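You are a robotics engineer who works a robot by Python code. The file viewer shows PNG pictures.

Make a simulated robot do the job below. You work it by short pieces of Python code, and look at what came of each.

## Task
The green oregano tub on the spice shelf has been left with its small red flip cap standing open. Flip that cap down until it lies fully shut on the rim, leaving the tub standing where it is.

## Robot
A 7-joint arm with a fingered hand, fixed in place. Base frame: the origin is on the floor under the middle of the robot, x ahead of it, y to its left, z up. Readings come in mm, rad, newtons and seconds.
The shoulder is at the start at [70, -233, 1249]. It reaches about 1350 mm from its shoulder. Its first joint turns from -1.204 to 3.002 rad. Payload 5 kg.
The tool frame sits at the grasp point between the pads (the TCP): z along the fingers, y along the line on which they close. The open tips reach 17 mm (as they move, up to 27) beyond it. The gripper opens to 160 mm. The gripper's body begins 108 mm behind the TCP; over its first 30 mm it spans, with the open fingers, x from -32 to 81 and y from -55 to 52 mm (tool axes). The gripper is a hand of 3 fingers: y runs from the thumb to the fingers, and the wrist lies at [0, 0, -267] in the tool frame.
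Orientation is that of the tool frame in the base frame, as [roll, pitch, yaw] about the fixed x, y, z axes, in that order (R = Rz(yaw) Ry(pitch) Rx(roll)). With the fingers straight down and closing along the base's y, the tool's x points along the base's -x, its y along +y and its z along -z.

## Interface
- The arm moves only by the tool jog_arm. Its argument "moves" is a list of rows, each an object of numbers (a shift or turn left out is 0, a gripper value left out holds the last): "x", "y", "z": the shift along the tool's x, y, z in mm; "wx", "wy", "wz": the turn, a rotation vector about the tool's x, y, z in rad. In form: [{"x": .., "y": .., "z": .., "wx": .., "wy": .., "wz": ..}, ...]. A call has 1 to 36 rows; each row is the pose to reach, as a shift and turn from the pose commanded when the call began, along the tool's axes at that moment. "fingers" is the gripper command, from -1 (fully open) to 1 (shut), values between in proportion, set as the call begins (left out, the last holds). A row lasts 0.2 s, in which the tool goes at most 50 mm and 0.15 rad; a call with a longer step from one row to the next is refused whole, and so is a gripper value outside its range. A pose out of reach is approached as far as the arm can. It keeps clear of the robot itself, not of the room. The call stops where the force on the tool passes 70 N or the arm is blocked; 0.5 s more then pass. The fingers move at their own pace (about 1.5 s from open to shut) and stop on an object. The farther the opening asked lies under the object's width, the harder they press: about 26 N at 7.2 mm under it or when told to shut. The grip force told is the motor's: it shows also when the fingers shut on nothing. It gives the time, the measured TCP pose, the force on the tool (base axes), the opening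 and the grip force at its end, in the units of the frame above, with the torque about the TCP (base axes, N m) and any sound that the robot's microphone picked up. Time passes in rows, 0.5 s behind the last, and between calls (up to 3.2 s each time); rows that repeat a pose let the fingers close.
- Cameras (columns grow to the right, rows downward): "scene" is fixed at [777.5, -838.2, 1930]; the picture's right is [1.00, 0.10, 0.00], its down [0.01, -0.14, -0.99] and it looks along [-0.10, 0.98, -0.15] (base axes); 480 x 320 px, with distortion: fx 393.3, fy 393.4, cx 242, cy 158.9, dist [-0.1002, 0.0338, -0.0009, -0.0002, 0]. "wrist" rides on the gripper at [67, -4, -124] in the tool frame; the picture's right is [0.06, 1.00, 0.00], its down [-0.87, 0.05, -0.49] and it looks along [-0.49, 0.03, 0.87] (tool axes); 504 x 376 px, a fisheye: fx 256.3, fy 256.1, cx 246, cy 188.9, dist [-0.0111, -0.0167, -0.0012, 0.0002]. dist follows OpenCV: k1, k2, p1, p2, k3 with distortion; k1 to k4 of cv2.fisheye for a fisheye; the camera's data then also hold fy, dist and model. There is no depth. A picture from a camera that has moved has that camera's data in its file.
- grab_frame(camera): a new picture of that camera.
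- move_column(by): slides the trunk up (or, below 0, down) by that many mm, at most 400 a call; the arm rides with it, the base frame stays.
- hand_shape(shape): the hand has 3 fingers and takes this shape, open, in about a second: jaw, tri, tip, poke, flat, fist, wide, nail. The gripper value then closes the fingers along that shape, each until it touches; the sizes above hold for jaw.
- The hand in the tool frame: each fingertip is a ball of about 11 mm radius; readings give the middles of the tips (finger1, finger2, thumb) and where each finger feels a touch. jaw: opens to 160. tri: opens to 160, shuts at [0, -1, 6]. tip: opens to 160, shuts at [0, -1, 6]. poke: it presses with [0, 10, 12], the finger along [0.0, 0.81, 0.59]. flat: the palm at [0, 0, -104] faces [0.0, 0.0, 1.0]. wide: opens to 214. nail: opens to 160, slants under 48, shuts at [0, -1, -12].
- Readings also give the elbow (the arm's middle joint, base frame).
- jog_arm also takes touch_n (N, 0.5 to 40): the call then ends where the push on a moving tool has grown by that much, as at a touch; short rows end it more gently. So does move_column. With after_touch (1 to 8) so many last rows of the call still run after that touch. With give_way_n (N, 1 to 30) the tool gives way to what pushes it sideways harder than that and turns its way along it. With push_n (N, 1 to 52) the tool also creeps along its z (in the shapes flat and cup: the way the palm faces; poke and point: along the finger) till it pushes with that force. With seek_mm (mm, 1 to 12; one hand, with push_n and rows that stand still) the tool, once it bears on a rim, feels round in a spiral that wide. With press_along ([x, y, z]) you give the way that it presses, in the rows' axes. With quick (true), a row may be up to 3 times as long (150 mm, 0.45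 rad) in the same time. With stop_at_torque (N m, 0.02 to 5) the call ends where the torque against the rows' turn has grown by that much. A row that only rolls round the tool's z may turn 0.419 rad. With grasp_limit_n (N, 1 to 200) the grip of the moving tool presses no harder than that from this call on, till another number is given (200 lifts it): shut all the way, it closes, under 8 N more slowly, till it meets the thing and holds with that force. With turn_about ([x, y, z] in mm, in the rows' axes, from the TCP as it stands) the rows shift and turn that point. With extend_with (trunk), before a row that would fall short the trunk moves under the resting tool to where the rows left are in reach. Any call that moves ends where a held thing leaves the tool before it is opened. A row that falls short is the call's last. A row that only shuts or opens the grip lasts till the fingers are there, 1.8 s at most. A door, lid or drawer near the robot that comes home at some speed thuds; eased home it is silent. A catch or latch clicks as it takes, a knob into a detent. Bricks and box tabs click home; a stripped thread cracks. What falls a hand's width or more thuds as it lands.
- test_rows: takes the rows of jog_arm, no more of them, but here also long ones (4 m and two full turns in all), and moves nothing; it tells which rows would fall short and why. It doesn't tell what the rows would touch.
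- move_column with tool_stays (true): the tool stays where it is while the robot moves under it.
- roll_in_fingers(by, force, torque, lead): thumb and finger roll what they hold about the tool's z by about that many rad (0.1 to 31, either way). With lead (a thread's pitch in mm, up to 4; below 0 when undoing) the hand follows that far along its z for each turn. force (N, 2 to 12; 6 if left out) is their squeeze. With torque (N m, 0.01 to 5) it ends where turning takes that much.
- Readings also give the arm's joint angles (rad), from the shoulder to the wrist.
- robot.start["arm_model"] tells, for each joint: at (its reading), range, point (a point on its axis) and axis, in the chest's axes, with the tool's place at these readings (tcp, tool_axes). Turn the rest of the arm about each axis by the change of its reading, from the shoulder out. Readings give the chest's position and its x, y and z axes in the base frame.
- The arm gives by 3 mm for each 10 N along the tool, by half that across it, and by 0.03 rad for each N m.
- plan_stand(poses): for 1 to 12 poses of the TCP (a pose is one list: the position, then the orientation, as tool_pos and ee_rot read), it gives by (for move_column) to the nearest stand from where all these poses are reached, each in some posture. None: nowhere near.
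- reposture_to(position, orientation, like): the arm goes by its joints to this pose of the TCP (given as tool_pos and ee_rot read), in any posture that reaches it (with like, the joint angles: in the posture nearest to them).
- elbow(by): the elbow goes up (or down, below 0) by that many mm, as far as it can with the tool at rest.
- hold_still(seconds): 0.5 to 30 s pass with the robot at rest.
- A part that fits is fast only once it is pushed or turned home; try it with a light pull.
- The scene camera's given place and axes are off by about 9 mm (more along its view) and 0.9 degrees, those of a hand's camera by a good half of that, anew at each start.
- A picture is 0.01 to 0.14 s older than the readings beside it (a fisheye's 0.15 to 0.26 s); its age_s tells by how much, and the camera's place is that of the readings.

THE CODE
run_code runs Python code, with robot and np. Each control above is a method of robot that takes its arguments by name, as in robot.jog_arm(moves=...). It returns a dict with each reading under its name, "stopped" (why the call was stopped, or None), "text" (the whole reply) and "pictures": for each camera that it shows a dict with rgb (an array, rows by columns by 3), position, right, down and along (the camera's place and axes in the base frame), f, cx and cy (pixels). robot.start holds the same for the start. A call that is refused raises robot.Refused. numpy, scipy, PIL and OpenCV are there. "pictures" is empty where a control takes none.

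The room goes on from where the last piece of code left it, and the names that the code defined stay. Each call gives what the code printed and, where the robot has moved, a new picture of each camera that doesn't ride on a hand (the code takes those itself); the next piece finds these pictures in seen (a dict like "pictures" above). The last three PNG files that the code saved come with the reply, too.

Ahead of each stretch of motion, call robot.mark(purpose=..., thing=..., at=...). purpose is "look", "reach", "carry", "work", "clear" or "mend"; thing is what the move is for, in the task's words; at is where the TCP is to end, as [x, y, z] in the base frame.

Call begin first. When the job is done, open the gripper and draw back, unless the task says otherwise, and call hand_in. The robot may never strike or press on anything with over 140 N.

Request:
begin()

```text
The code runs in /workdir/runs/start0.
t: 0.0
tool_pos: [288.7, 385.3, 1743.3]
ee_rot: [-3.14, -0.002, 3.141]
force: [-0.1, 0.2, 0.1]
ft_torque: [-0.03, 0.0, 0.02]
gripper_width: 159.9
finger_force: 0.2
shape: jaw
fingertips: [[15.1, 90.0, 7.1], [-14.8, 90.0, 7.5], [-0.2, -92.2, 5.3]]
joint angles: [2.927, -0.248, -1.775, 0.874, 0.387, 2.009, -2.986]
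elbow: [194.3, -57.7, 1769.1]
trunk travel left (down, up): [-639.0, 301.0]
chest position: [1.3, 0.3, 1248.1]
chest axes: [[1.0, 0.0, -0.0019], [0.0, 1.0, -0.0001], [0.0019, 0.0001, 1.0]]
at 0 s; pictures: scene
```

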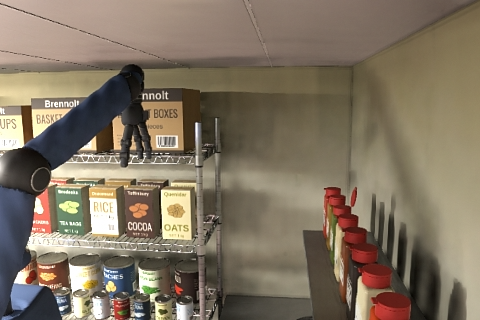

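```python
import numpy as np, cv2
from PIL import Image
print(robot.start.keys())
for k,v in robot.start.items():
    if k not in('pictures',): print(k, v)
s=robot.grab_frame(camera='scene'); w=robot.grab_frame(camera='wrist')
print(s.keys())
S=s['pictures']['scene']; W=w['pictures']['wrist']
for P in (S,W): print({k:v for k,v in P.items() if k!='rgb'})
Image.fromarray(S['rgb']).resize((1440,960),Image.LANCZOS).save('s.png')
Image.fromarray(S['rgb'][170:320,290:440]).resize((1050,1050),Image.BICUBIC).save('sc.png')
Image.fromarray(W['rgb']).resize((1008,752),Image.LANCZOS).save('w.png')
```

```text
dict_keys(['stopped', 'text', 't', 'tool_pos', 'ee_rot', 'force', 'ft_torque', 'gripper_width', 'finger_force', 'shape', 'fingertips', 'joint angles', 'elbow', 'trunk travel left (down, up)', 'chest position', 'chest axes', 'pictures', 'arm_model'])
stopped None
text t: 0.0
tool_pos: [288.7, 385.3, 1743.3]
ee_rot: [-3.14, -0.002, 3.141]
force: [-0.1, 0.2, 0.1]
ft_torque: [-0.03, 0.0, 0.02]
gripper_width: 159.9
finger_force: 0.2
shape: jaw
fingertips: [[15.1, 90.0, 7.1], [-14.8, 90.0, 7.5], [-0.2, -92.2, 5.3]]
joint angles: [2.927, -0.248, -1.775, 0.874, 0.387, 2.009, -2.986]
elbow: [194.3, -57.7, 1769.1]
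trunk travel left (down, up): [-639.0, 301.0]
chest position: [1.3, 0.3, 1248.1]
chest axes: [[1.0, 0.0, -0.0019], [0.0, 1.0, -0.0001], [0.0019, 0.0001, 1.0]]
t 0.0
tool_pos [288.7, 385.3, 1743.3]
ee_rot [-3.14, -0.002, 3.141]
force [-0.1, 0.2, 0.1]
ft_torque [-0.03, 0.0, 0.02]
gripper_width 159.9
finger_force 0.2
shape jaw
fingertips [[15.1, 90.0, 7.1], [-14.8, 90.0, 7.5], [-0.2, -92.2, 5.3]]
joint angles [2.927, -0.248, -1.775, 0.874, 0.387, 2.009, -2.986]
elbow [194.3, -57.7, 1769.1]
trunk travel left (down, up) [-639.0, 301.0]
chest position [1.3, 0.3, 1248.1]
chest axes [[1.0, 0.0, -0.0019], [0.0, 1.0, -0.0001], [0.0019, 0.0001, 1.0]]
arm_model {'at': [2.92727, -0.24871, -1.7743, 0.87476, 0.38799, 2.00957, -2.98661], 'range': [[-1.15192, 2.96706], [-0.40143, 2.56563], [-2.56563, 2.56563], [0.03491, 2.51327], [-1.46608, 1.46608], [-2.00713, 2.00713], [-3.00197, 3.00197]], 'point': [[67.7, -145.4, 0.6], [67.7, -233.3, 0.6], [102.1, -191.9, 160.3], [188.0, -59.4, 522.3], [293.7, 300.7, 723.5], [280.5, 385.0, 763.5], [280.6, 385.0, 708.5]], 'axis': [[0.0, -1.0, -0.0001], [0.9775, 0.0, -0.2109], [0.2044, 0.246, 0.9475], [-0.9678, 0.1958, 0.158], [0.0628, -0.4199, 0.9054], [-0.9881, -0.1539, -0.0028], [0.0028, 0.0001, -1.0]], 'slides': [False, False, False, False, False, False, False], 'tcp': [281.2, 385.0, 496.8], 'tool_axes': [[-1.0, 0.0005, -0.0028], [0.0005, 1.0, 0.0001], [0.0028, 0.0001, -1.0]]}
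dict_keys(['stopped', 'text', 'taken', 'pictures'])
{'position': array([ 777.5, -838.2, 1930. ]), 'right': array([0.9951, 0.0993, 0.    ]), 'down': array([ 0.0144, -0.1448, -0.9894]), 'along': array([-0.0982,  0.9845, -0.1455]), 'f': 393.3, 'cx': 242.0, 'cy': 158.9, 'fy': 393.4, 'dist': array([-0.1002,  0.0338, -0.0009, -0.0002,  0.    ]), 'model': 'radial', 'age_s': 0.037}
{'position': array([ 222.2,  382.1, 1867.5]), 'right': array([-6.240e-02,  9.981e-01, -8.000e-04]), 'down': array([0.8696, 0.0548, 0.4908]), 'along': array([ 0.4899,  0.03  , -0.8713]), 'f': 256.3, 'cx': 246.0, 'cy': 188.9, 'fy': 256.1, 'dist': array([-0.0111, -0.0167, -0.0012,  0.0002]), 'model': 'fisheye', 'age_s': 0.211}
at 0 s; pictures: s.png, sc.png, w.png
```

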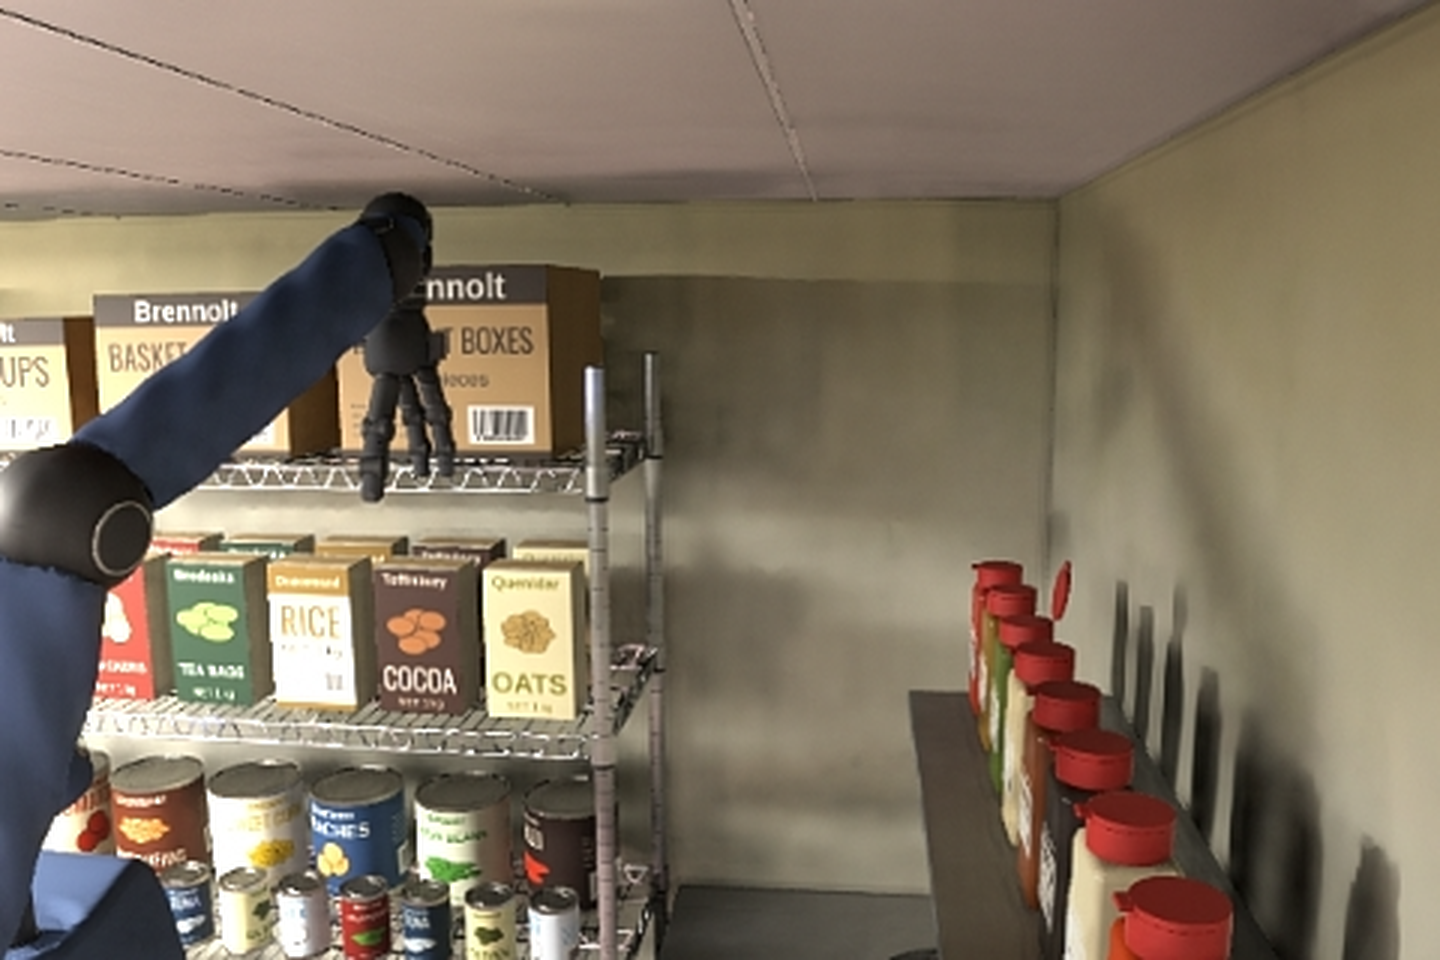

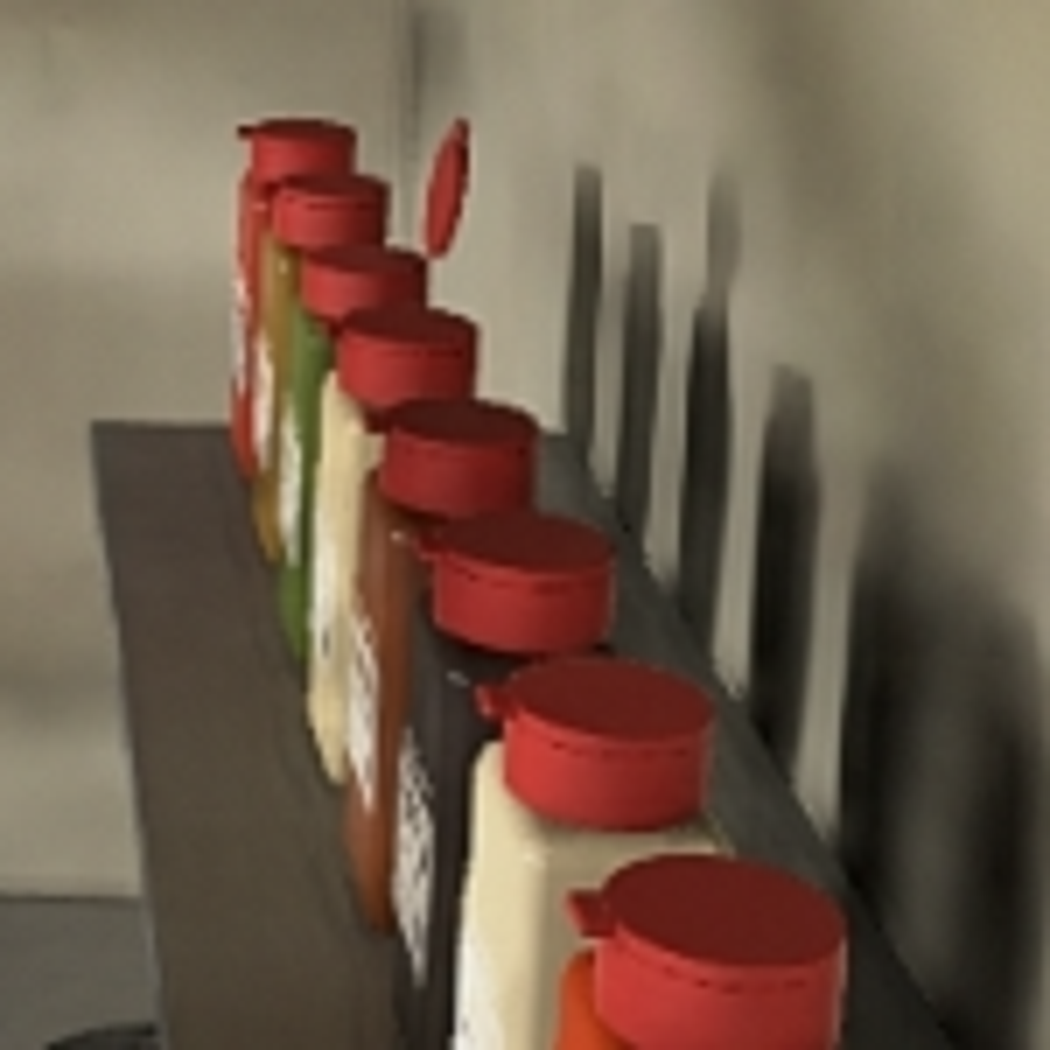

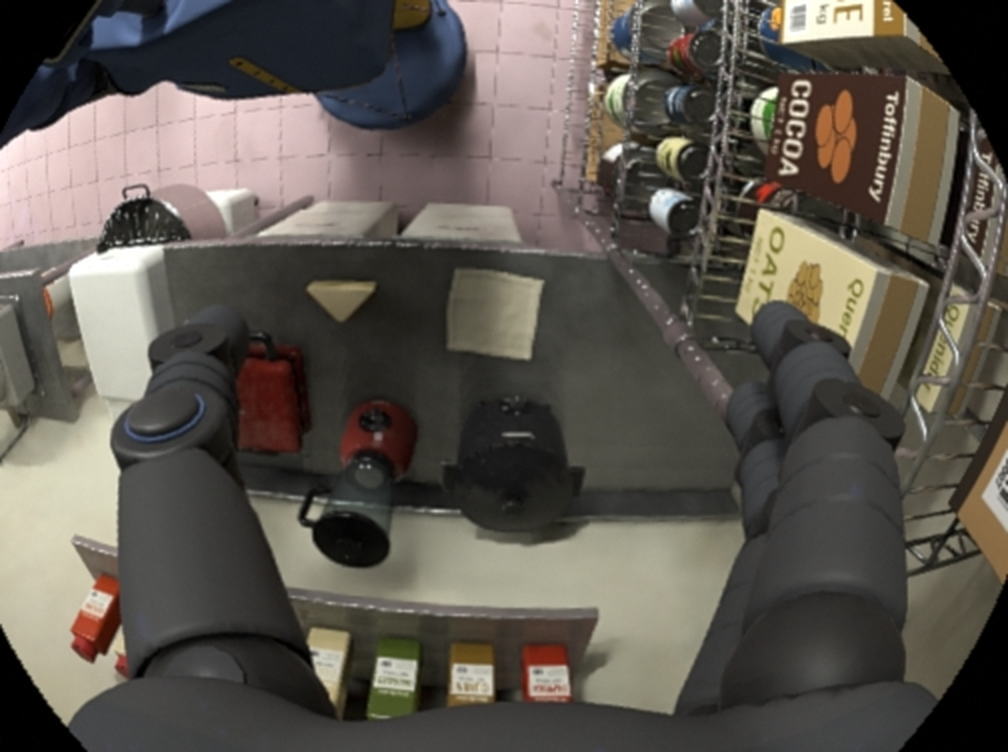

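```python
from scipy.spatial.transform import Rotation as Rot
def ray(P,u,v):
    K=np.array([[P['f'],0,P['cx']],[0,P['fy'],P['cy']],[0,0,1.]])
    p=np.array([[[u,v]]],float)
    if P['model']=='fisheye':
        x=(u-P['cx'])/P['f']; y=(v-P['cy'])/P['fy']; td=np.hypot(x,y); th=td; k=P['dist']
        for _ in range(30):
            th=td/(1+k[0]*th**2+k[1]*th**4+k[2]*th**6+k[3]*th**8)
        d=np.array([np.sin(th)*x/td,np.sin(th)*y/td,np.cos(th)])
    else:
        q=cv2.undistortPoints(p,K,np.array(P['dist']))[0,0]; d=np.array([q[0],q[1],1]); 
    d=d[0]*P['right']+d[1]*P['down']+d[2]*P['along']
    return np.array(P['position'],float), d/np.linalg.norm(d)
def proj(P,X):
    X=np.atleast_2d(np.array(X,float))-P['position']
    c=np.stack([X@P['right'],X@P['down'],X@P['along']],1)
    k=P['dist']
    if P['model']=='fisheye':
        r=np.hypot(c[:,0],c[:,1]); th=np.arctan2(r,c[:,2]); td=th*(1+k[0]*th**2+k[1]*th**4+k[2]*th**6+k[3]*th**8)
        return np.stack([P['cx']+P['f']*td*c[:,0]/r,P['cy']+P['fy']*td*c[:,1]/r],1)
    K=np.array([[P['f'],0,P['cx']],[0,P['fy'],P['cy']],[0,0,1.]])
    return cv2.projectPoints(c,np.zeros(3),np.zeros(3),K,np.array(k))[0][:,0]
def tri(rays):
    A=np.zeros((3,3));b=np.zeros(3)
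    for o,d in rays:
        M=np.eye(3)-np.outer(d,d);A+=M;b+=M@o
    X=np.linalg.solve(A,b)
    return X,[float(np.linalg.norm(np.cross(X-o,d))) for o,d in rays]
def crop(P,x0,y0,x1,y1,s,name,pts=None,step=10,gamma=1):
    rgb=P['rgb'] if isinstance(P,dict) else P
    im=rgb[y0:y1,x0:x1]
    im=(255*(im/255.)**gamma).clip(0,255).astype(np.uint8)
    im=cv2.resize(im,None,fx=s,fy=s,interpolation=cv2.INTER_CUBIC)
    for x in range((x0//step+1)*step,x1,step):
        X=int((x-x0+.5)*s); cv2.line(im,(X,0),(X,8),(255,255,0),1); cv2.putText(im,str(x),(X-12,22),0,.4,(255,255,0),1)
    for y in range((y0//step+1)*step,y1,step):
        Y=int((y-y0+.5)*s); cv2.line(im,(0,Y),(8,Y),(255,255,0),1); cv2.putText(im,str(y),(10,Y+4),0,.4,(255,255,0),1)
    if pts is not None:
        for p in pts: cv2.circle(im,(int((p[0]-x0+.5)*s),int((p[1]-y0+.5)*s)),1,(0,255,255),-1)
    Image.fromarray(im).save(name)
def avg(cam,n=6):
    Ps=[robot.grab_frame(camera=cam)['pictures'][cam] for _ in range(n)]
    P=dict(Ps[-1]); P['rgb']=np.mean([p['rgb'] for p in Ps],0).round().astype(np.uint8); return P
S0=avg('scene');W0=avg('wrist')
crop(W0,130,280,320,376,7,'w.png')
crop(S0,295,175,385,275,11,'sc.png')
crop(W0,20,250,110,345,9,'w2.png')
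```

```text
at 0 s; pictures: w.png, sc.png, w2.png
```

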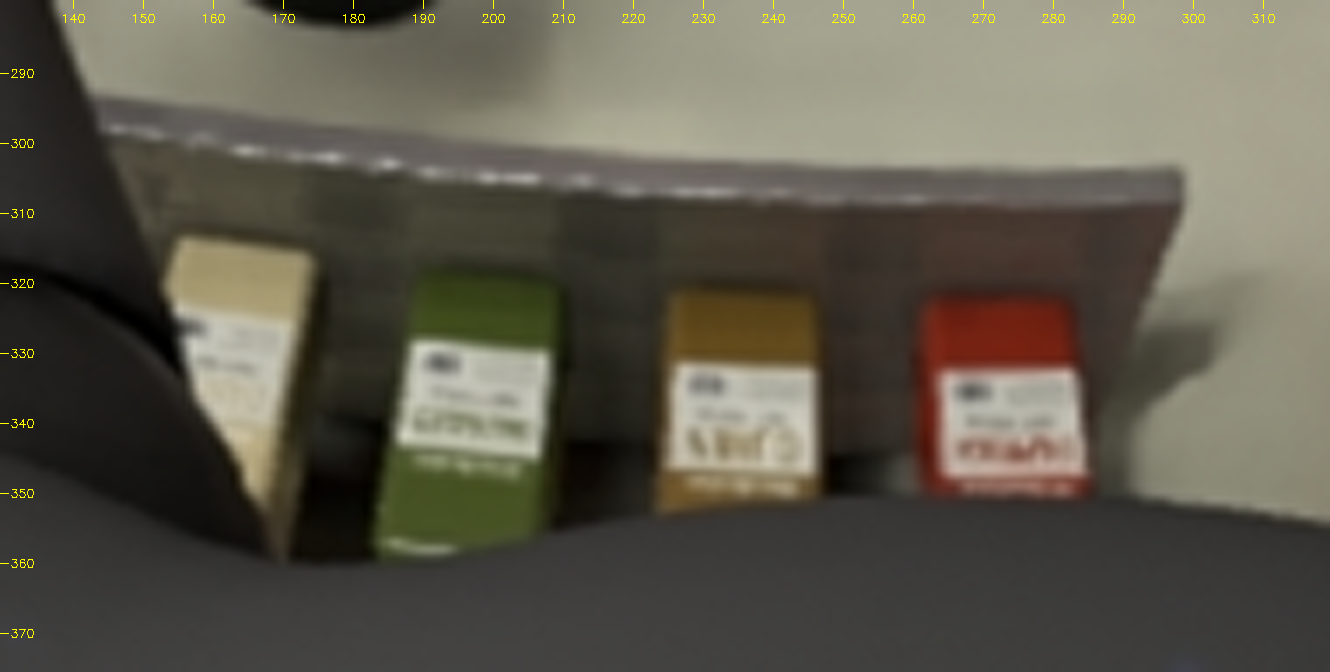

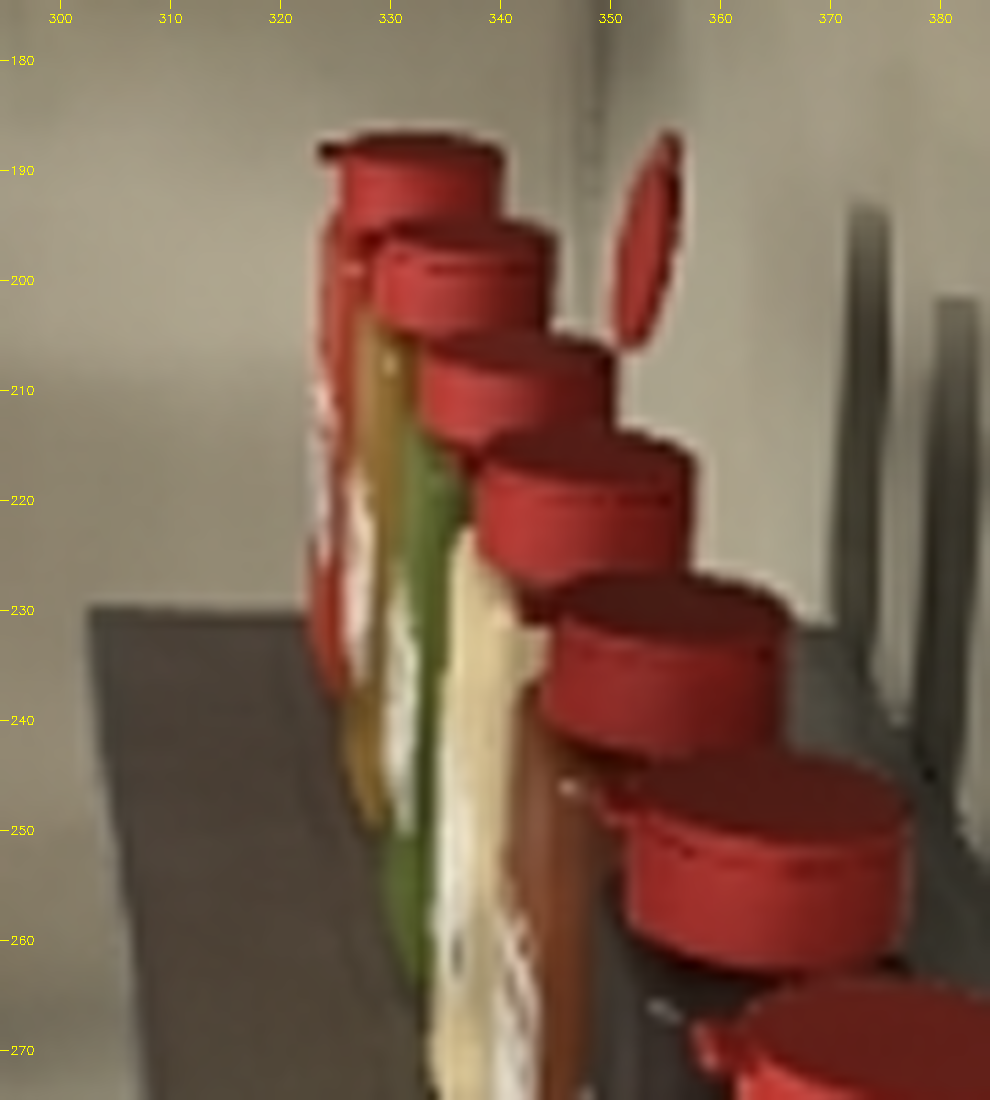

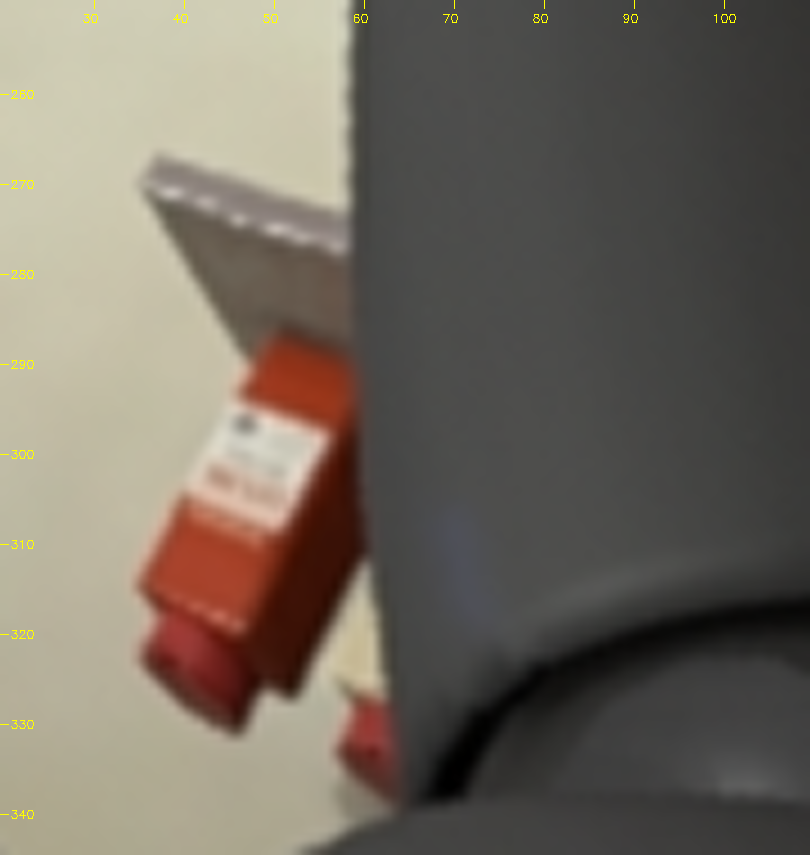

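```python
print('corner',tri([ray(S0,302.5,229.7),ray(W0,298.5,308.5)]))
print('paprika base far',tri([ray(S0,322.5,233.5),ray(W0,283,322)]))
print('paprika base near',tri([ray(S0,324.5,238),ray(W0,261.5,322)]))
print('cumin near',tri([ray(S0,328,250),ray(W0,225,321)]))
print('oreg near',tri([ray(S0,332,264),ray(W0,189,318)]))
print('first cap',tri([ray(S0,393,300),ray(W0,41,326.5)]))
caps=[(333,188.2),(336.8,196.6),(341.6,206.8),(347.8,216.4),(355.2,229.7),(364.5,247),(377,270),(393,300)]
for z in (1640,1660,1680):
    print(z)
    for c in caps:
        o,d=ray(S0,*c); print((o+d*(z-o[2])/d[2]).round(0))
```

```text
corner (array([ 858.71607841,  578.36150739, 1450.23132779]), [8.01694920477924, 8.016949204779255])
paprika base far (array([ 930.45780926,  543.06580105, 1451.65572189]), [5.590315981677166, 5.5903159816771915])
paprika base near (array([ 928.86216081,  475.70819978, 1455.74599582]), [8.729057601609782, 8.729057601609805])
cumin near (array([ 928.26201906,  363.48013608, 1456.42822986]), [8.163755231318733, 8.163755231318227])
oreg near (array([ 927.09414897,  252.15048274, 1457.11838596]), [8.081552393305584, 8.081552393306046])
first cap (array([ 949.05044505, -271.92840817, 1624.49372552]), [7.925169104075697, 7.925169104075656])
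1640
[ 955.  478. 1640.]
[ 952.  358. 1640.]
[ 949.  239. 1640.]
[ 951.  146. 1640.]
[ 950.   40. 1640.]
[ 949.  -69. 1640.]
[ 949. -180. 1640.]
[ 948. -287. 1640.]
1660
[ 943.  387. 1660.]
[ 940.  276. 1660.]
[ 937.  165. 1660.]
[ 939.   79. 1660.]
[ 939.  -20. 1660.]
[ 938. -122. 1660.]
[ 937. -225. 1660.]
[ 936. -325. 1660.]
1680
[ 931.  296. 1680.]
[ 928.  193. 1680.]
[ 925.   91. 1680.]
[ 927.   11. 1680.]
[ 927.  -81. 1680.]
[ 926. -175. 1680.]
[ 925. -271. 1680.]
[ 924. -363. 1680.]
at 0 s; pictures: none, as the robot has not moved
```

```python
def onplane(r,ax,val):
    o,d=r; return o+d*(val-o[ax])/d[ax]
print('shelf back',onplane(ray(S0,371,231.5),2,1452))
for xw in (1080,1100): print('ceiling corner',onplane(ray(S0,352.5,66),0,xw),'ceiling edge',onplane(ray(S0,479,2),0,xw))
for y in (270,285):
  print('cap tip',onplane(ray(S0,355.7,186.5),1,y),'hinge',onplane(ray(S0,351.3,206.5),1,y),'front',onplane(ray(S0,332.5,207),1,y),'back',onplane(ray(S0,350.5,207.5),1,y))
# post: vertical line
def hz(r): 
    o,d=r; return o[:2],d[:2]/np.linalg.norm(d[:2])
(o1,d1),(o2,d2)=hz(ray(S0,199,200)),hz(ray(W0,342,172))
t=np.linalg.solve(np.stack([d1,-d2],1),o2-o1); post=o1+d1*t[0]; print('post',post, onplane(ray(S0,198.3,122),1,post[1]))
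AM=robot.start['arm_model']
def Rm(r): return Rot.from_euler('xyz',r).as_matrix()
def fk(q,chest=np.array([1.3,.3,1248.1]),CA=np.array(robot.start['chest axes']).T):
    R=np.eye(3);t=np.zeros(3);pts=[]
    for i in range(7):
        p=np.array(AM['point'][i]);a=np.array(AM['axis'][i]);a=a/np.linalg.norm(a)
        pts.append(chest+CA@(R@p+t))
        Ri=Rot.from_rotvec(a*(q[i]-AM['at'][i])).as_matrix()
        t=R@(p-Ri@p)+t;R=R@Ri
    return chest+CA@(R@np.array(AM['tcp'])+t), CA@R@np.array(AM['tool_axes']).T, np.array(pts)
print(fk(robot.start['joint angles']))
def toolR(pitch,yaw,roll):
    # z: forward/down by pitch; roll 0: y down/back (thumb on top)
    p,y=np.radians([pitch,yaw])
    z=np.array([np.cos(p)*np.cos(y),np.cos(p)*np.sin(y),-np.sin(p)])
    yy=np.array([-np.sin(p)*np.cos(y),-np.sin(p)*np.sin(y),-np.cos(p)])
    R=np.stack([np.cross(yy,z),yy,z],1)
    return R@Rot.from_euler('z',roll,degrees=True).as_matrix()
def eul(R): return Rot.from_matrix(R).as_euler('xyz').tolist()
def rows(poses,p0,R0):
    out=[]
    for p,R in poses:
        d=R0.T@(np.array(p)-p0); w=Rot.from_matrix(R0.T@R).as_rotvec()
        out.append(dict(zip(('x','y','z','wx','wy','wz'),[float(v) for v in (*d,*w)])))
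    return out
p0=np.array(robot.start['tool_pos']);R0=Rm(robot.start['ee_rot'])
for pitch in (30,45,60):
  for yaw in (0,25):
    for roll in (0,-90,90):
        R=toolR(pitch,yaw,roll)
        r=robot.plan_stand(poses=[[1015,280,1680]+eul(R),[950,280,1635]+eul(R)])
        print(pitch,yaw,roll,R[:,0].round(2),r['text'])
```

```text
shelf back [1117.95703013  592.57896156 1452.        ]
ceiling corner [1080.          906.35488925 2081.68582398] ceiling edge [1080.         -199.18368254 2084.33443164]
ceiling corner [1100.         1021.69736126 2091.71463879] ceiling edge [1100.         -156.93466981 2094.538361  ]
cap tip [ 990.8396906   270.         1691.80769497] hinge [ 981.11288418  270.         1633.15015994] front [ 927.76307349  270.         1630.58342734] back [ 978.97976492  270.         1630.15465195]
cap tip [ 993.72734207  285.         1688.58365186] hinge [ 983.86887882  285.         1629.13215994] front [ 929.79695375  285.         1626.53068543] back [ 981.7068868   285.         1626.09610636]
post [462.10738264 631.01755325] [ 464.4320476   631.01755325 1851.79595671]
(array([ 284.01178976,  385.05706895, 1744.98655085]), array([[-1.00000142e+00,  2.94180098e-03,  4.49336544e-04],
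       [ 2.94213342e-03,  9.99994219e-01,  1.78294274e-03],
       [-4.44139378e-04,  1.78285343e-03, -1.00000404e+00]]), array([[  69.00114   , -145.09994   , 1248.58591   ],
       [  69.00114237, -232.99994   , 1248.5947    ],
       [ 103.75392416, -191.69996524, 1408.244515  ],
       [ 190.48496587,  -59.43307923, 1770.13229186],
       [ 296.89374903,  300.32918414, 1971.5632436 ],
       [ 283.93877335,  384.60814697, 2011.6875644 ],
       [ 283.90947693,  384.70080752, 1956.6874598 ]]))
30 0 0 [ 0. -1.  0.] by: 300.0
30 0 -90 [ 0.5  -0.    0.87] by: 300.0
30 0 90 [-0.5  -0.   -0.87] by: 300.0
30 25 0 [ 0.42 -0.91  0.  ] by: 300.0
30 25 -90 [0.45 0.21 0.87] by: 300.0
30 25 90 [-0.45 -0.21 -0.87] by: 300.0
45 0 0 [ 0. -1.  0.] by: 300.0
45 0 -90 [ 0.71 -0.    0.71] by: 300.0
45 0 90 [-0.71 -0.   -0.71] by: 300.0
45 25 0 [ 0.42 -0.91  0.  ] by: 300.0
45 25 -90 [0.64 0.3  0.71] by: 300.0
45 25 90 [-0.64 -0.3  -0.71] by: 300.0
60 0 0 [ 0. -1.  0.] by: None
60 0 -90 [ 0.87 -0.    0.5 ] by: None
60 0 90 [-0.87 -0.   -0.5 ] by: None
60 25 0 [ 0.42 -0.91 -0.  ] by: 300.0
60 25 -90 [0.78 0.37 0.5 ] by: 300.0
60 25 90 [-0.78 -0.37 -0.5 ] by: 300.0
at 0 s; pictures: scene
```

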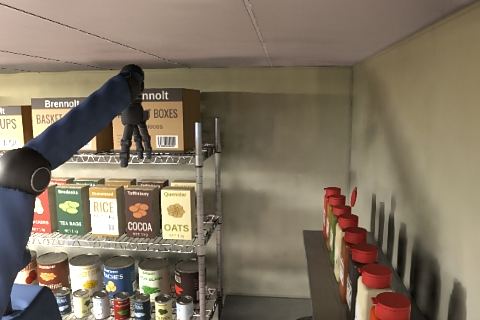

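```python
from scipy.spatial.transform import Slerp
def interp(a,b,n):
    s=Slerp([0,1],Rot.from_matrix([a[1],b[1]]))
    return [(np.array(a[0])+(np.array(b[0])-np.array(a[0]))*t, s(t).as_matrix()) for t in np.linspace(0,1,n+1)[1:]]
for pitch,yaw,roll in [(20,10,0),(30,0,0),(30,20,0),(36,15,0),(30,20,-90),(30,20,90),(30,20,180),(45,20,0)]:
    R=toolR(pitch,yaw,roll)
    ps=interp((p0,R0),([860,250,1740],R),16)+interp(([860,250,1740],R),([1015,280,1720],R),4)+[([1015,280,1675],R),([980,280,1670],R),([950,280,1635],R)]
    r=robot.test_rows(moves=rows(ps,p0,R0))
    print(pitch,yaw,roll,np.degrees(Rot.from_matrix(R0.T@R).magnitude()).round(),r['text'],'\n')
print(r.keys())
```

```text
20 10 0 117.0 would fall short: row 1, 2, 3, 4, 5, 6, 7, 8, 9, 10, 11, 12, 13, 14, 15, 16, 17, 18, 19, 20, 21, 22, 23 (row 1: joint 1, 6, 7 at its end (1 is at the shoulder); short by 29.0 mm and 0.105 rad; another posture of the arm reaches the last pose; with extend_with the robot looks for a place from which the rows are in reach)
fingertips at the last pose, as now bent (base frame): [[927.0, 261.0, 1550.0], [921.0, 291.0, 1550.0], [983.0, 286.0, 1722.0]] 

30 0 0 105.0 would fall short: row 1, 2, 3, 4, 5, 6, 7, 8, 9, 10, 11, 12, 13, 14, 15, 16, 17, 18, 19, 20, 21, 22, 23 (row 1: joint 1, 6, 7 at its end (1 is at the shoulder); short by 25.0 mm and 0.087 rad; another posture of the arm reaches the last pose; with extend_with the robot looks for a place from which the rows are in reach)
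fingertips at the last pose, as now bent (base frame): [[909.0, 265.0, 1555.0], [909.0, 295.0, 1555.0], [998.0, 280.0, 1714.0]] 

30 20 0 120.0 would fall short: row 1, 2, 3, 4, 5, 6, 7, 8, 9, 10, 11, 12, 13, 14, 15, 16, 17, 18, 19, 20, 21, 22, 23 (row 1: joint 1, 6, 7 at its end (1 is at the shoulder); short by 25.0 mm and 0.087 rad; another posture of the arm reaches the last pose; with extend_with the robot looks for a place from which the rows are in reach)
fingertips at the last pose, as now bent (base frame): [[916.0, 253.0, 1555.0], [906.0, 281.0, 1555.0], [995.0, 297.0, 1714.0]] 

36 15 0 114.0 would fall short: row 1, 2, 3, 4, 5, 6, 7, 8, 9, 10, 11, 12, 13, 14, 15, 16, 17, 18, 19, 20, 21, 22, 23 (row 1: joint 1, 6, 7 at its end (1 is at the shoulder); short by 25.0 mm and 0.087 rad; another posture of the arm reaches the last pose; with extend_with the robot looks for a place from which the rows are in reach)
fingertips at the last pose, as now bent (base frame): [[906.0, 254.0, 1560.0], [898.0, 283.0, 1560.0], [1004.0, 295.0, 1709.0]] 

30 20 -90 163.0 would fall short: row 7, 8, 9, 10, 11, 12, 13, 14, 15, 20 (row 7: joint 1, 3 at its end (1 is at the shoulder); short by 25.0 mm and 0.122 rad; another posture of the arm reaches the last pose; with extend_with the robot looks for a place from which the rows are in reach)
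fingertips at the last pose, as now bent (base frame): [[991.0, 200.0, 1646.0], [977.0, 195.0, 1620.0], [920.0, 368.0, 1635.0]] 

30 20 90 63.0 would fall short: row 7, 8, 9, 10, 11, 12, 13, 14, 15, 16, 17, 18, 19, 20, 21, 22, 23 (row 7: the arm would meet the robot's body; short by 33.0 mm and 0.07 rad; another posture of the arm reaches the last pose; with extend_with the robot looks for a place from which the rows are in reach)
fingertips at the last pose, as now bent (base frame): [[915.0, 364.0, 1621.0], [929.0, 369.0, 1647.0], [983.0, 195.0, 1634.0]] 

30 20 180 90.0 would fall short: row 7, 8, 9, 10, 11, 12, 13, 14, 15, 16, 17, 18, 19, 20, 21, 22, 23 (row 7: joint 1, 3 at its end (1 is at the shoulder); short by 6.0 mm and 0.017 rad; another posture of the arm reaches the last pose; with extend_with the robot looks for a place from which the rows are in reach)
fingertips at the last pose, as now bent (base frame): [[990.0, 312.0, 1712.0], [1001.0, 283.0, 1712.0], [909.0, 266.0, 1555.0]] 

45 20 0 116.0 would fall short: row 1, 2, 3, 4, 5, 6, 7, 8, 9, 10, 11, 12, 13, 14, 15, 16, 17, 18, 19, 20, 21, 22, 23 (row 1: joint 1, 6, 7 at its end (1 is at the shoulder); short by 25.0 mm and 0.087 rad; the last pose is in reach with the trunk moved by 50.0 mm; with extend_with the robot looks for a place from which the rows are in reach)
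fingertips at the last pose, as now bent (base frame): [[898.0, 246.0, 1568.0], [887.0, 274.0, 1568.0], [1012.0, 304.0, 1699.0]] 

dict_keys(['stopped', 'text', 'would fall short', 'fingertips at the last pose, as now bent (base frame)', 'pictures'])
at 0 s; pictures: scene
```

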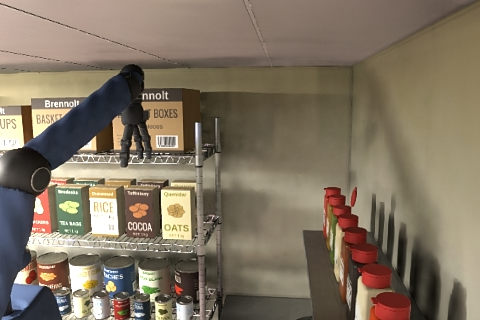

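```python
from scipy.optimize import least_squares
lo,hi=np.array(AM['range']).T
q0=np.array(robot.start['joint angles'])
def ik(p,R,qi,dz=0,w=0.5,wc=2.0):
    ch=np.array([1.3,.3,1248.1+dz])
    def f(q):
        pp,RR,_=fk(q,ch)
        U,_,Vt=np.linalg.svd(RR);RR=U@Vt
        bar=np.maximum(0,0.3-(q-lo))+np.maximum(0,0.3-(hi-q))
        return np.r_[pp-p,300*Rot.from_matrix(R.T@RR).as_rotvec(),w*(q-qi),wc*bar*3]
    s=least_squares(f,np.clip(qi,lo+1e-3,hi-1e-3),bounds=(lo,hi))
    return s.x,np.linalg.norm(s.fun[:6])
np.set_printoptions(suppress=True,linewidth=160)
for dz in (0,150):
 for pitch,yaw,roll in [(20,20,0),(30,20,0),(36,20,0),(30,0,0),(30,20,-90),(30,20,90),(30,20,180)]:
    R=toolR(pitch,yaw,roll); sols=[]
    for q7 in (-2.9,-1,1,2.9):
        qi=np.array([2.3,-.2,-1.7,.8,0,.3,q7]); q,e=ik(np.array([1015,280,1700]),R,qi,dz)
        if e<2 and not any(np.abs(q-s).max()<.5 for s in sols): sols.append(q)
    for q in sols: print(dz,pitch,yaw,roll,q.round(2),'elbow',fk(q,np.array([1.3,.3,1248.1+dz]))[2][3].round())
```

```text
0 20 20 0 [ 2.24 -0.1  -1.36  0.74 -1.09 -0.28 -1.07] elbow [ 500. -140. 1598.]
0 20 20 0 [ 2.44 -0.11 -1.91  0.84 -0.85  0.13 -0.69] elbow [ 437. -136. 1664.]
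0 30 20 0 [ 2.45 -0.27 -2.11  0.53 -0.91  0.53 -0.73] elbow [ 422.  -52. 1648.]
0 36 20 0 [ 2.44 -0.38 -2.5   0.36 -0.7   0.94 -0.51] elbow [ 422.   -4. 1623.]
0 30 0 0 [ 2.09 -0.4  -0.33  0.37 -0.7  -1.42 -1.94] elbow [ 495.   -2. 1535.]
0 30 20 -90 [ 2.48 -0.27 -2.21  0.58 -0.81  0.58 -2.19] elbow [ 413.  -56. 1657.]
0 30 20 -90 [ 2.03 -0.33 -0.18  0.46 -0.99 -1.26  2.74] elbow [ 527.  -45. 1517.]
0 30 20 90 [ 2.46 -0.27 -2.13  0.54 -0.89  0.54  0.86] elbow [ 421.  -53. 1650.]
0 30 20 180 [ 2.47 -0.27 -2.16  0.55 -0.87  0.55  2.46] elbow [ 418.  -54. 1652.]
150 20 20 0 [ 2.1   0.04 -1.43  1.13 -1.04 -0.44 -0.88] elbow [ 553. -216. 1685.]
150 20 20 0 [ 2.39 -0.01 -1.99  1.2  -0.75 -0.09 -0.51] elbow [ 462. -190. 1799.]
150 30 20 0 [ 2.18 -0.05 -1.5   0.94 -1.14 -0.19 -0.89] elbow [ 527. -169. 1720.]
150 30 20 0 [ 2.41 -0.08 -2.01  1.03 -0.83  0.17 -0.55] elbow [ 454. -152. 1801.]
150 36 20 0 [ 2.24 -0.12 -1.62  0.79 -1.17  0.02 -0.9 ] elbow [ 504. -130. 1741.]
150 36 20 0 [ 2.45 -0.16 -2.16  0.93 -0.78  0.41 -0.5 ] elbow [ 434. -113. 1810.]
150 30 0 0 [ 1.79 -0.36 -0.38  0.76 -1.18 -1.56 -1.44] elbow [ 570.  -23. 1545.]
150 30 0 0 [ 2.35 -0.27 -1.92  0.75 -1.2   0.02 -0.5 ] elbow [ 456.  -47. 1762.]
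150 30 20 -90 [ 2.36 -0.07 -1.91  1.01 -0.91  0.1  -2.2 ] elbow [ 471. -160. 1786.]
150 30 20 -90 [ 1.62 -0.38 -0.11  0.97 -1.03 -1.52  2.73] elbow [ 586.  -21. 1463.]
150 30 20 90 [ 2.21 -0.05 -1.58  0.95 -1.1  -0.13  0.73] elbow [ 518. -170. 1733.]
150 30 20 90 [ 2.45 -0.1  -2.12  1.05 -0.75  0.23  1.1 ] elbow [ 437. -143. 1815.]
150 30 20 180 [ 2.26 -0.05 -1.69  0.97 -1.05 -0.05  2.36] elbow [ 504. -169. 1751.]
at 0 s; pictures: none, as the robot has not moved
```

```python
robot.mark(purpose='reach',thing='red flip cap of the oregano tub',at=[860,235,1760])
r=robot.hand_shape(shape='poke'); print(r['text'])
S1=avg('scene');W1=avg('wrist')
crop(S1,100,90,180,180,10,'sc.png',gamma=.55)
crop(W1,0,0,504,376,2,'w.png',step=50,gamma=.7)
```

```text
t: 1.6
tool_pos: [288.5, 385.4, 1743.5]
ee_rot: [-3.14, -0.002, 3.141]
force: [-0.7, -0.2, 0.2]
ft_torque: [-0.05, -0.04, 0.0]
gripper_width: 0.0
finger_force: 0.1
shape: poke
fingertips: [[14.9, 23.7, -19.3], [-14.8, 23.4, -19.3], [-0.1, 30.0, -16.2]]
joint angles: [2.927, -0.248, -1.773, 0.874, 0.387, 2.011, -2.986]
elbow: [191.6, -59.6, 1770.3]
trunk travel left (down, up): [-639.0, 301.0]
chest position: [1.3, 0.4, 1248.1]
chest axes: [[1.0, 0.0, -0.0019], [0.0, 1.0, -0.0001], [0.0019, 0.0001, 1.0]]
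at 2 s; pictures: scene, sc.png, w.png
```

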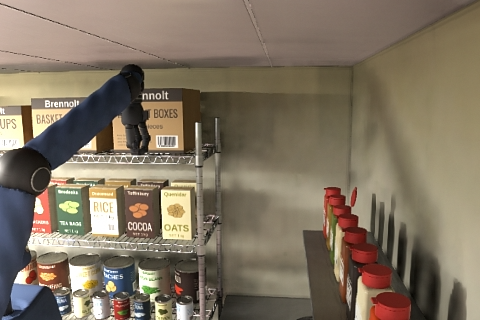

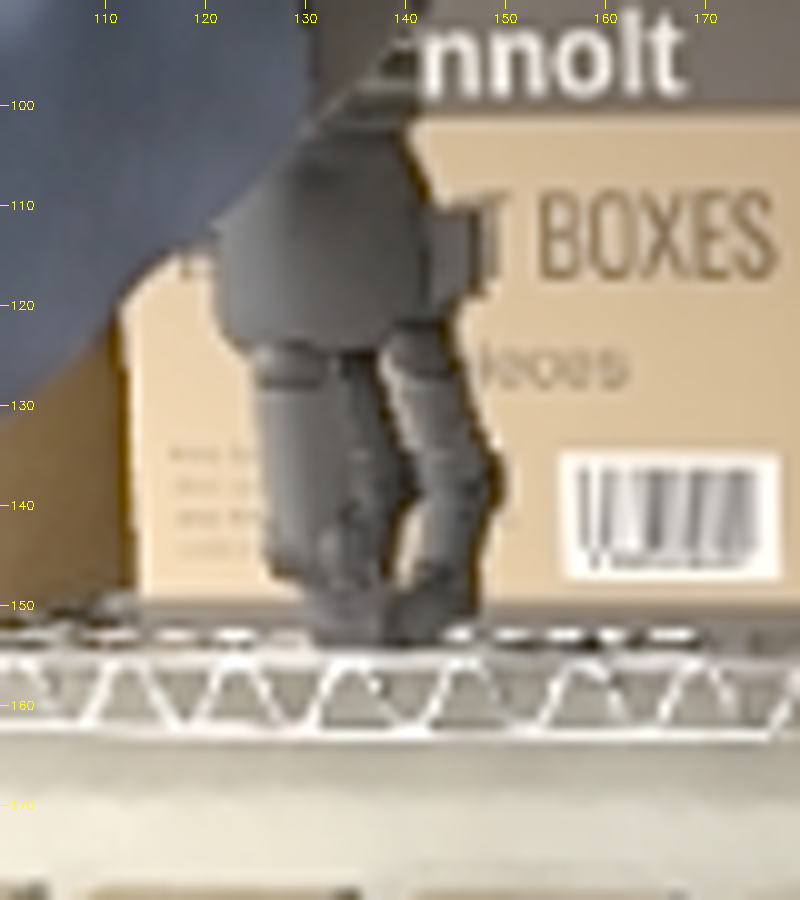

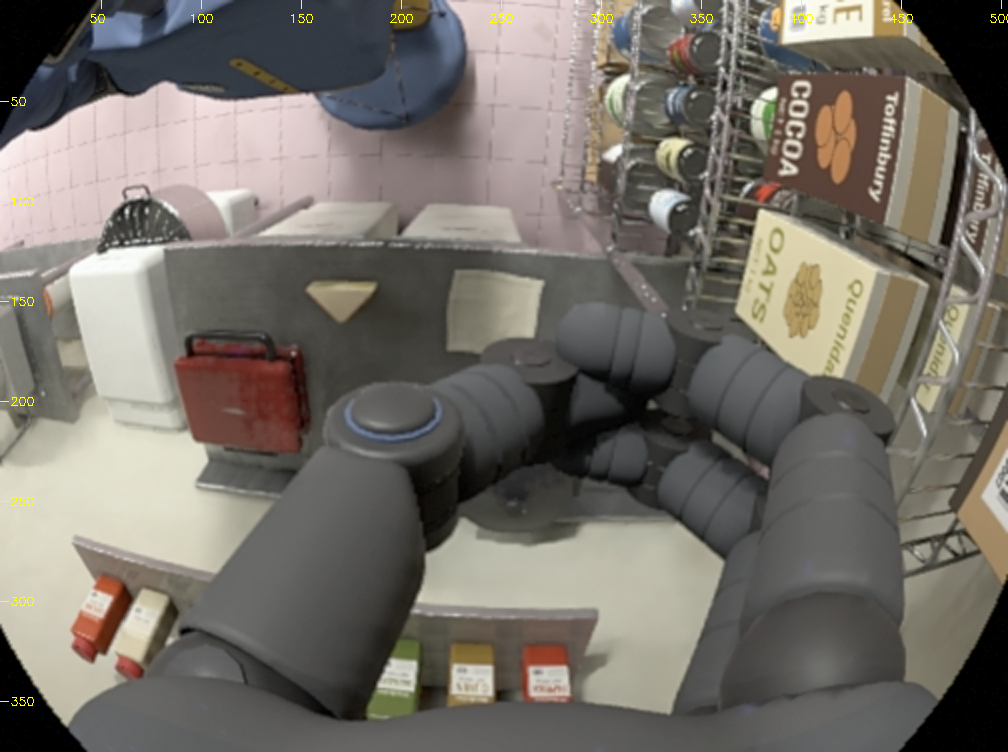

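```python
W2=avg('wrist')
r=robot.test_rows(moves=[{'z':0.1}]); print(r['text'])
print(robot.grab_frame(camera='wrist')['text'])
pc=np.array([288.5,385.4,1743.5])
pts=proj(W2,[pc+R0@np.array(t) for t in ([15,23.7,-19.3],[-15,23.4,-19.3],[0,30,-16],[0,10,12],[0,1,5.5])]);print(pts)
crop(W2,150,120,460,320,4,'w.png',pts=pts,step=20,gamma=.55)
```

```text
every row is in reach
fingertips at the last pose, as now bent (base frame): [[271.0, 409.0, 1763.0], [301.0, 409.0, 1763.0], [286.0, 415.0, 1760.0]]
taken
[[297.26694237 177.83947465]
 [287.24916847 228.72044799]
 [303.40739369 201.89709626]
 [261.49767936 175.00146976]
 [246.37205847 179.16404158]]
at 2 s; pictures: scene, w.png
```

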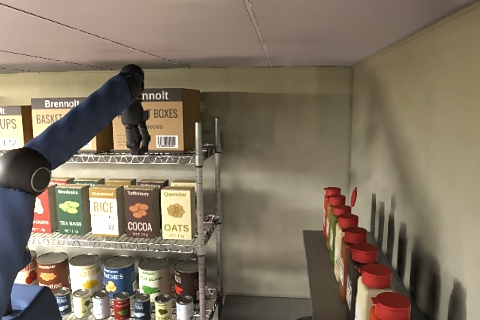

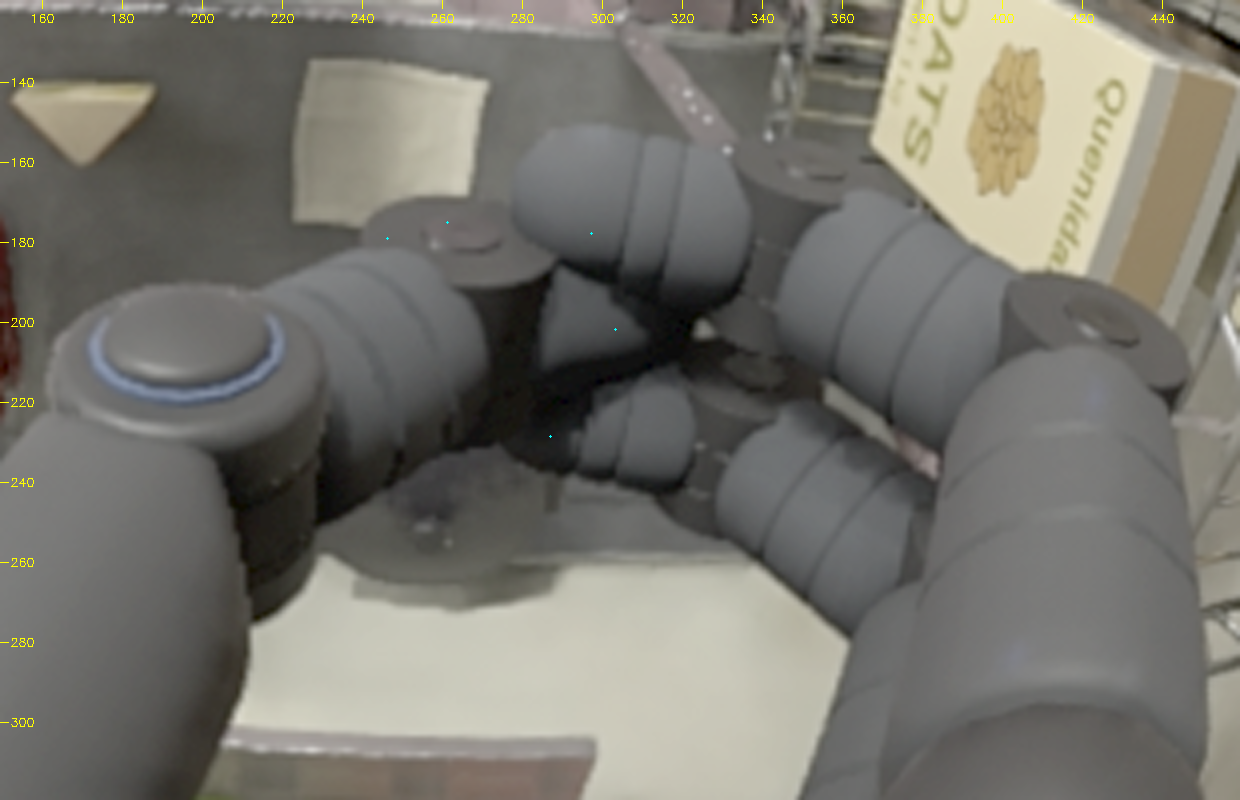

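```python
TIP=np.array([-14.8,23.4,-19.3])
def orth(R):
    U,_,Vt=np.linalg.svd(R);return U@Vt
for pitch,yaw,roll in [(30,15,-102),(30,20,-102),(27,12,-102),(25,10,-102)]:
    R=toolR(pitch,yaw,roll); print(pitch,yaw,roll,'down in tool',(R.T@[0,0,-1]).round(2),'back',(R.T@[-1,0,0]).round(2))
    for tip in ([890,260,1730],[1015,285,1715],[1012,285,1675],[950,285,1640]):
        q,e=ik(np.array(tip)-R@TIP,R,np.array([2.45,-.2,-2.,.8,-.7,.5,-2.3])); print('  ',tip,q.round(2),round(e,1))
R=toolR(28,18,-102); pA=np.array([890,260,1730])-R@TIP
qA,e=ik(pA,R,np.array([2.5,-.2,-2.,.9,-.7,.5,-2.3]));print(qA,e,pA)
path=[]
for t in np.linspace(0,1,21)[1:]:
    p,RR,pts=fk(q0+(qA-q0)*t); path.append((p,orth(RR))); print(round(t,2),p.round(),'wrist',pts[5].round(),'elbow',pts[3].round())
path[-1]=(pA,R)
tail=[(np.array(t)-R@TIP,R) for t in ([930,270,1728],[970,280,1722],[1015,285,1715],[1012,285,1675],[980,285,1680],[955,285,1660],[950,285,1635])]
print(robot.test_rows(moves=rows(path+tail,p0,R0))['text'])
```

```text
30 15 -102 down in tool [-0.85 -0.18  0.5 ] back [-0.42 -0.35 -0.84]
   [890, 260, 1730] [ 2.58 -0.19 -1.91  0.78 -1.12  0.33 -2.42] 0.0
   [1015, 285, 1715] [ 2.49 -0.4  -2.57  0.47 -0.56  0.79 -2.05] 10.7
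   [1012, 285, 1675] [ 2.43 -0.4  -2.33  0.42 -0.84  0.64 -2.32] 0.1
   [950, 285, 1640] [ 2.43 -0.2  -1.83  0.79 -1.1   0.16 -2.44] 0.0
30 20 -102 down in tool [-0.85 -0.18  0.5 ] back [-0.39 -0.43 -0.81]
   [890, 260, 1730] [ 2.6  -0.14 -1.94  0.86 -1.01  0.38 -2.41] 0.0
   [1015, 285, 1715] [ 2.45 -0.4  -2.54  0.39 -0.55  0.84 -2.13] 0.4
   [1012, 285, 1675] [ 2.46 -0.33 -2.27  0.54 -0.76  0.6  -2.33] 0.1
   [950, 285, 1640] [ 2.46 -0.16 -1.88  0.87 -0.99  0.22 -2.43] 0.0
27 12 -102 down in tool [-0.87 -0.19  0.45] back [-0.39 -0.3  -0.87]
   [890, 260, 1730] [ 2.57 -0.19 -1.85  0.81 -1.15  0.21 -2.4 ] 0.0
   [1015, 285, 1715] [ 2.5  -0.4  -2.53  0.51 -0.63  0.69 -2.06] 10.7
   [1012, 285, 1675] [ 2.44 -0.39 -2.29  0.48 -0.87  0.52 -2.3 ] 0.1
   [950, 285, 1640] [ 2.42 -0.2  -1.8   0.82 -1.12  0.04 -2.41] 0.0
25 10 -102 down in tool [-0.89 -0.19  0.42] back [-0.37 -0.26 -0.89]
   [890, 260, 1730] [ 2.56 -0.19 -1.83  0.83 -1.17  0.14 -2.37] 0.0
   [1015, 285, 1715] [ 2.5  -0.4  -2.46  0.51 -0.72  0.6  -2.12] 11.1
   [1012, 285, 1675] [ 2.45 -0.39 -2.27  0.51 -0.89  0.45 -2.28] 0.1
   [950, 285, 1640] [ 2.41 -0.2  -1.77  0.84 -1.14 -0.03 -2.39] 0.0
[ 2.59901276 -0.14114336 -1.92893091  0.89027818 -1.01697075  0.31986981 -2.37090068] 0.005853326886466853 [ 902.4744461   291.35519521 1729.4256063 ]
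0.05 [ 293.  404. 1745.] wrist [ 307.  381. 2010.] elbow [ 200.  -62. 1769.]
0.1 [ 306.  422. 1746.] wrist [ 330.  377. 2008.] elbow [ 209.  -65. 1768.]
0.15 [ 322.  441. 1749.] wrist [ 352.  372. 2005.] elbow [ 218.  -68. 1766.]
0.2 [ 343.  458. 1752.] wrist [ 375.  367. 2001.] elbow [ 227.  -71. 1764.]
0.25 [ 367.  473. 1757.] wrist [ 398.  361. 1996.] elbow [ 235.  -74. 1762.]
0.3 [ 394.  487. 1761.] wrist [ 420.  354. 1991.] elbow [ 244.  -77. 1760.]
0.35 [ 425.  497. 1765.] wrist [ 442.  347. 1985.] elbow [ 253.  -80. 1758.]
0.4 [ 459.  505. 1769.] wrist [ 464.  340. 1978.] elbow [ 262.  -83. 1756.]
0.45 [ 496.  509. 1772.] wrist [ 485.  332. 1971.] elbow [ 271.  -86. 1753.]
0.5 [ 534.  510. 1774.] wrist [ 506.  323. 1963.] elbow [ 280.  -89. 1750.]
0.55 [ 575.  506. 1775.] wrist [ 526.  314. 1954.] elbow [ 289.  -92. 1747.]
0.6 [ 616.  498. 1775.] wrist [ 546.  305. 1945.] elbow [ 297.  -95. 1744.]
0.65 [ 657.  486. 1773.] wrist [ 565.  295. 1935.] elbow [ 306.  -98. 1741.]
0.7 [ 698.  469. 1770.] wrist [ 584.  285. 1925.] elbow [ 315. -101. 1738.]
0.75 [ 738.  449. 1766.] wrist [ 601.  274. 1914.] elbow [ 323. -104. 1734.]
0.8 [ 777.  424. 1760.] wrist [ 618.  264. 1903.] elbow [ 332. -107. 1730.]
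0.85 [ 813.  395. 1753.] wrist [ 635.  253. 1891.] elbow [ 340. -110. 1726.]
0.9 [ 846.  363. 1746.] wrist [ 650.  241. 1879.] elbow [ 348. -113. 1722.]
0.95 [ 876.  329. 1738.] wrist [ 665.  230. 1867.] elbow [ 357. -116. 1718.]
1.0 [ 902.  291. 1729.] wrist [ 679.  219. 1855.] elbow [ 365. -119. 1714.]
would fall short: row 22, 23, 24, 25 (row 22: the arm would meet the robot's body; short by 39.0 mm and 0.0 rad; another posture of the arm reaches the last pose; with extend_with the robot looks for a place from which the rows are in reach)
fingertips at the last pose, as now bent (base frame): [[959.0, 295.0, 1663.0], [948.0, 285.0, 1637.0], [958.0, 285.0, 1649.0]]
at 2 s; pictures: scene
```

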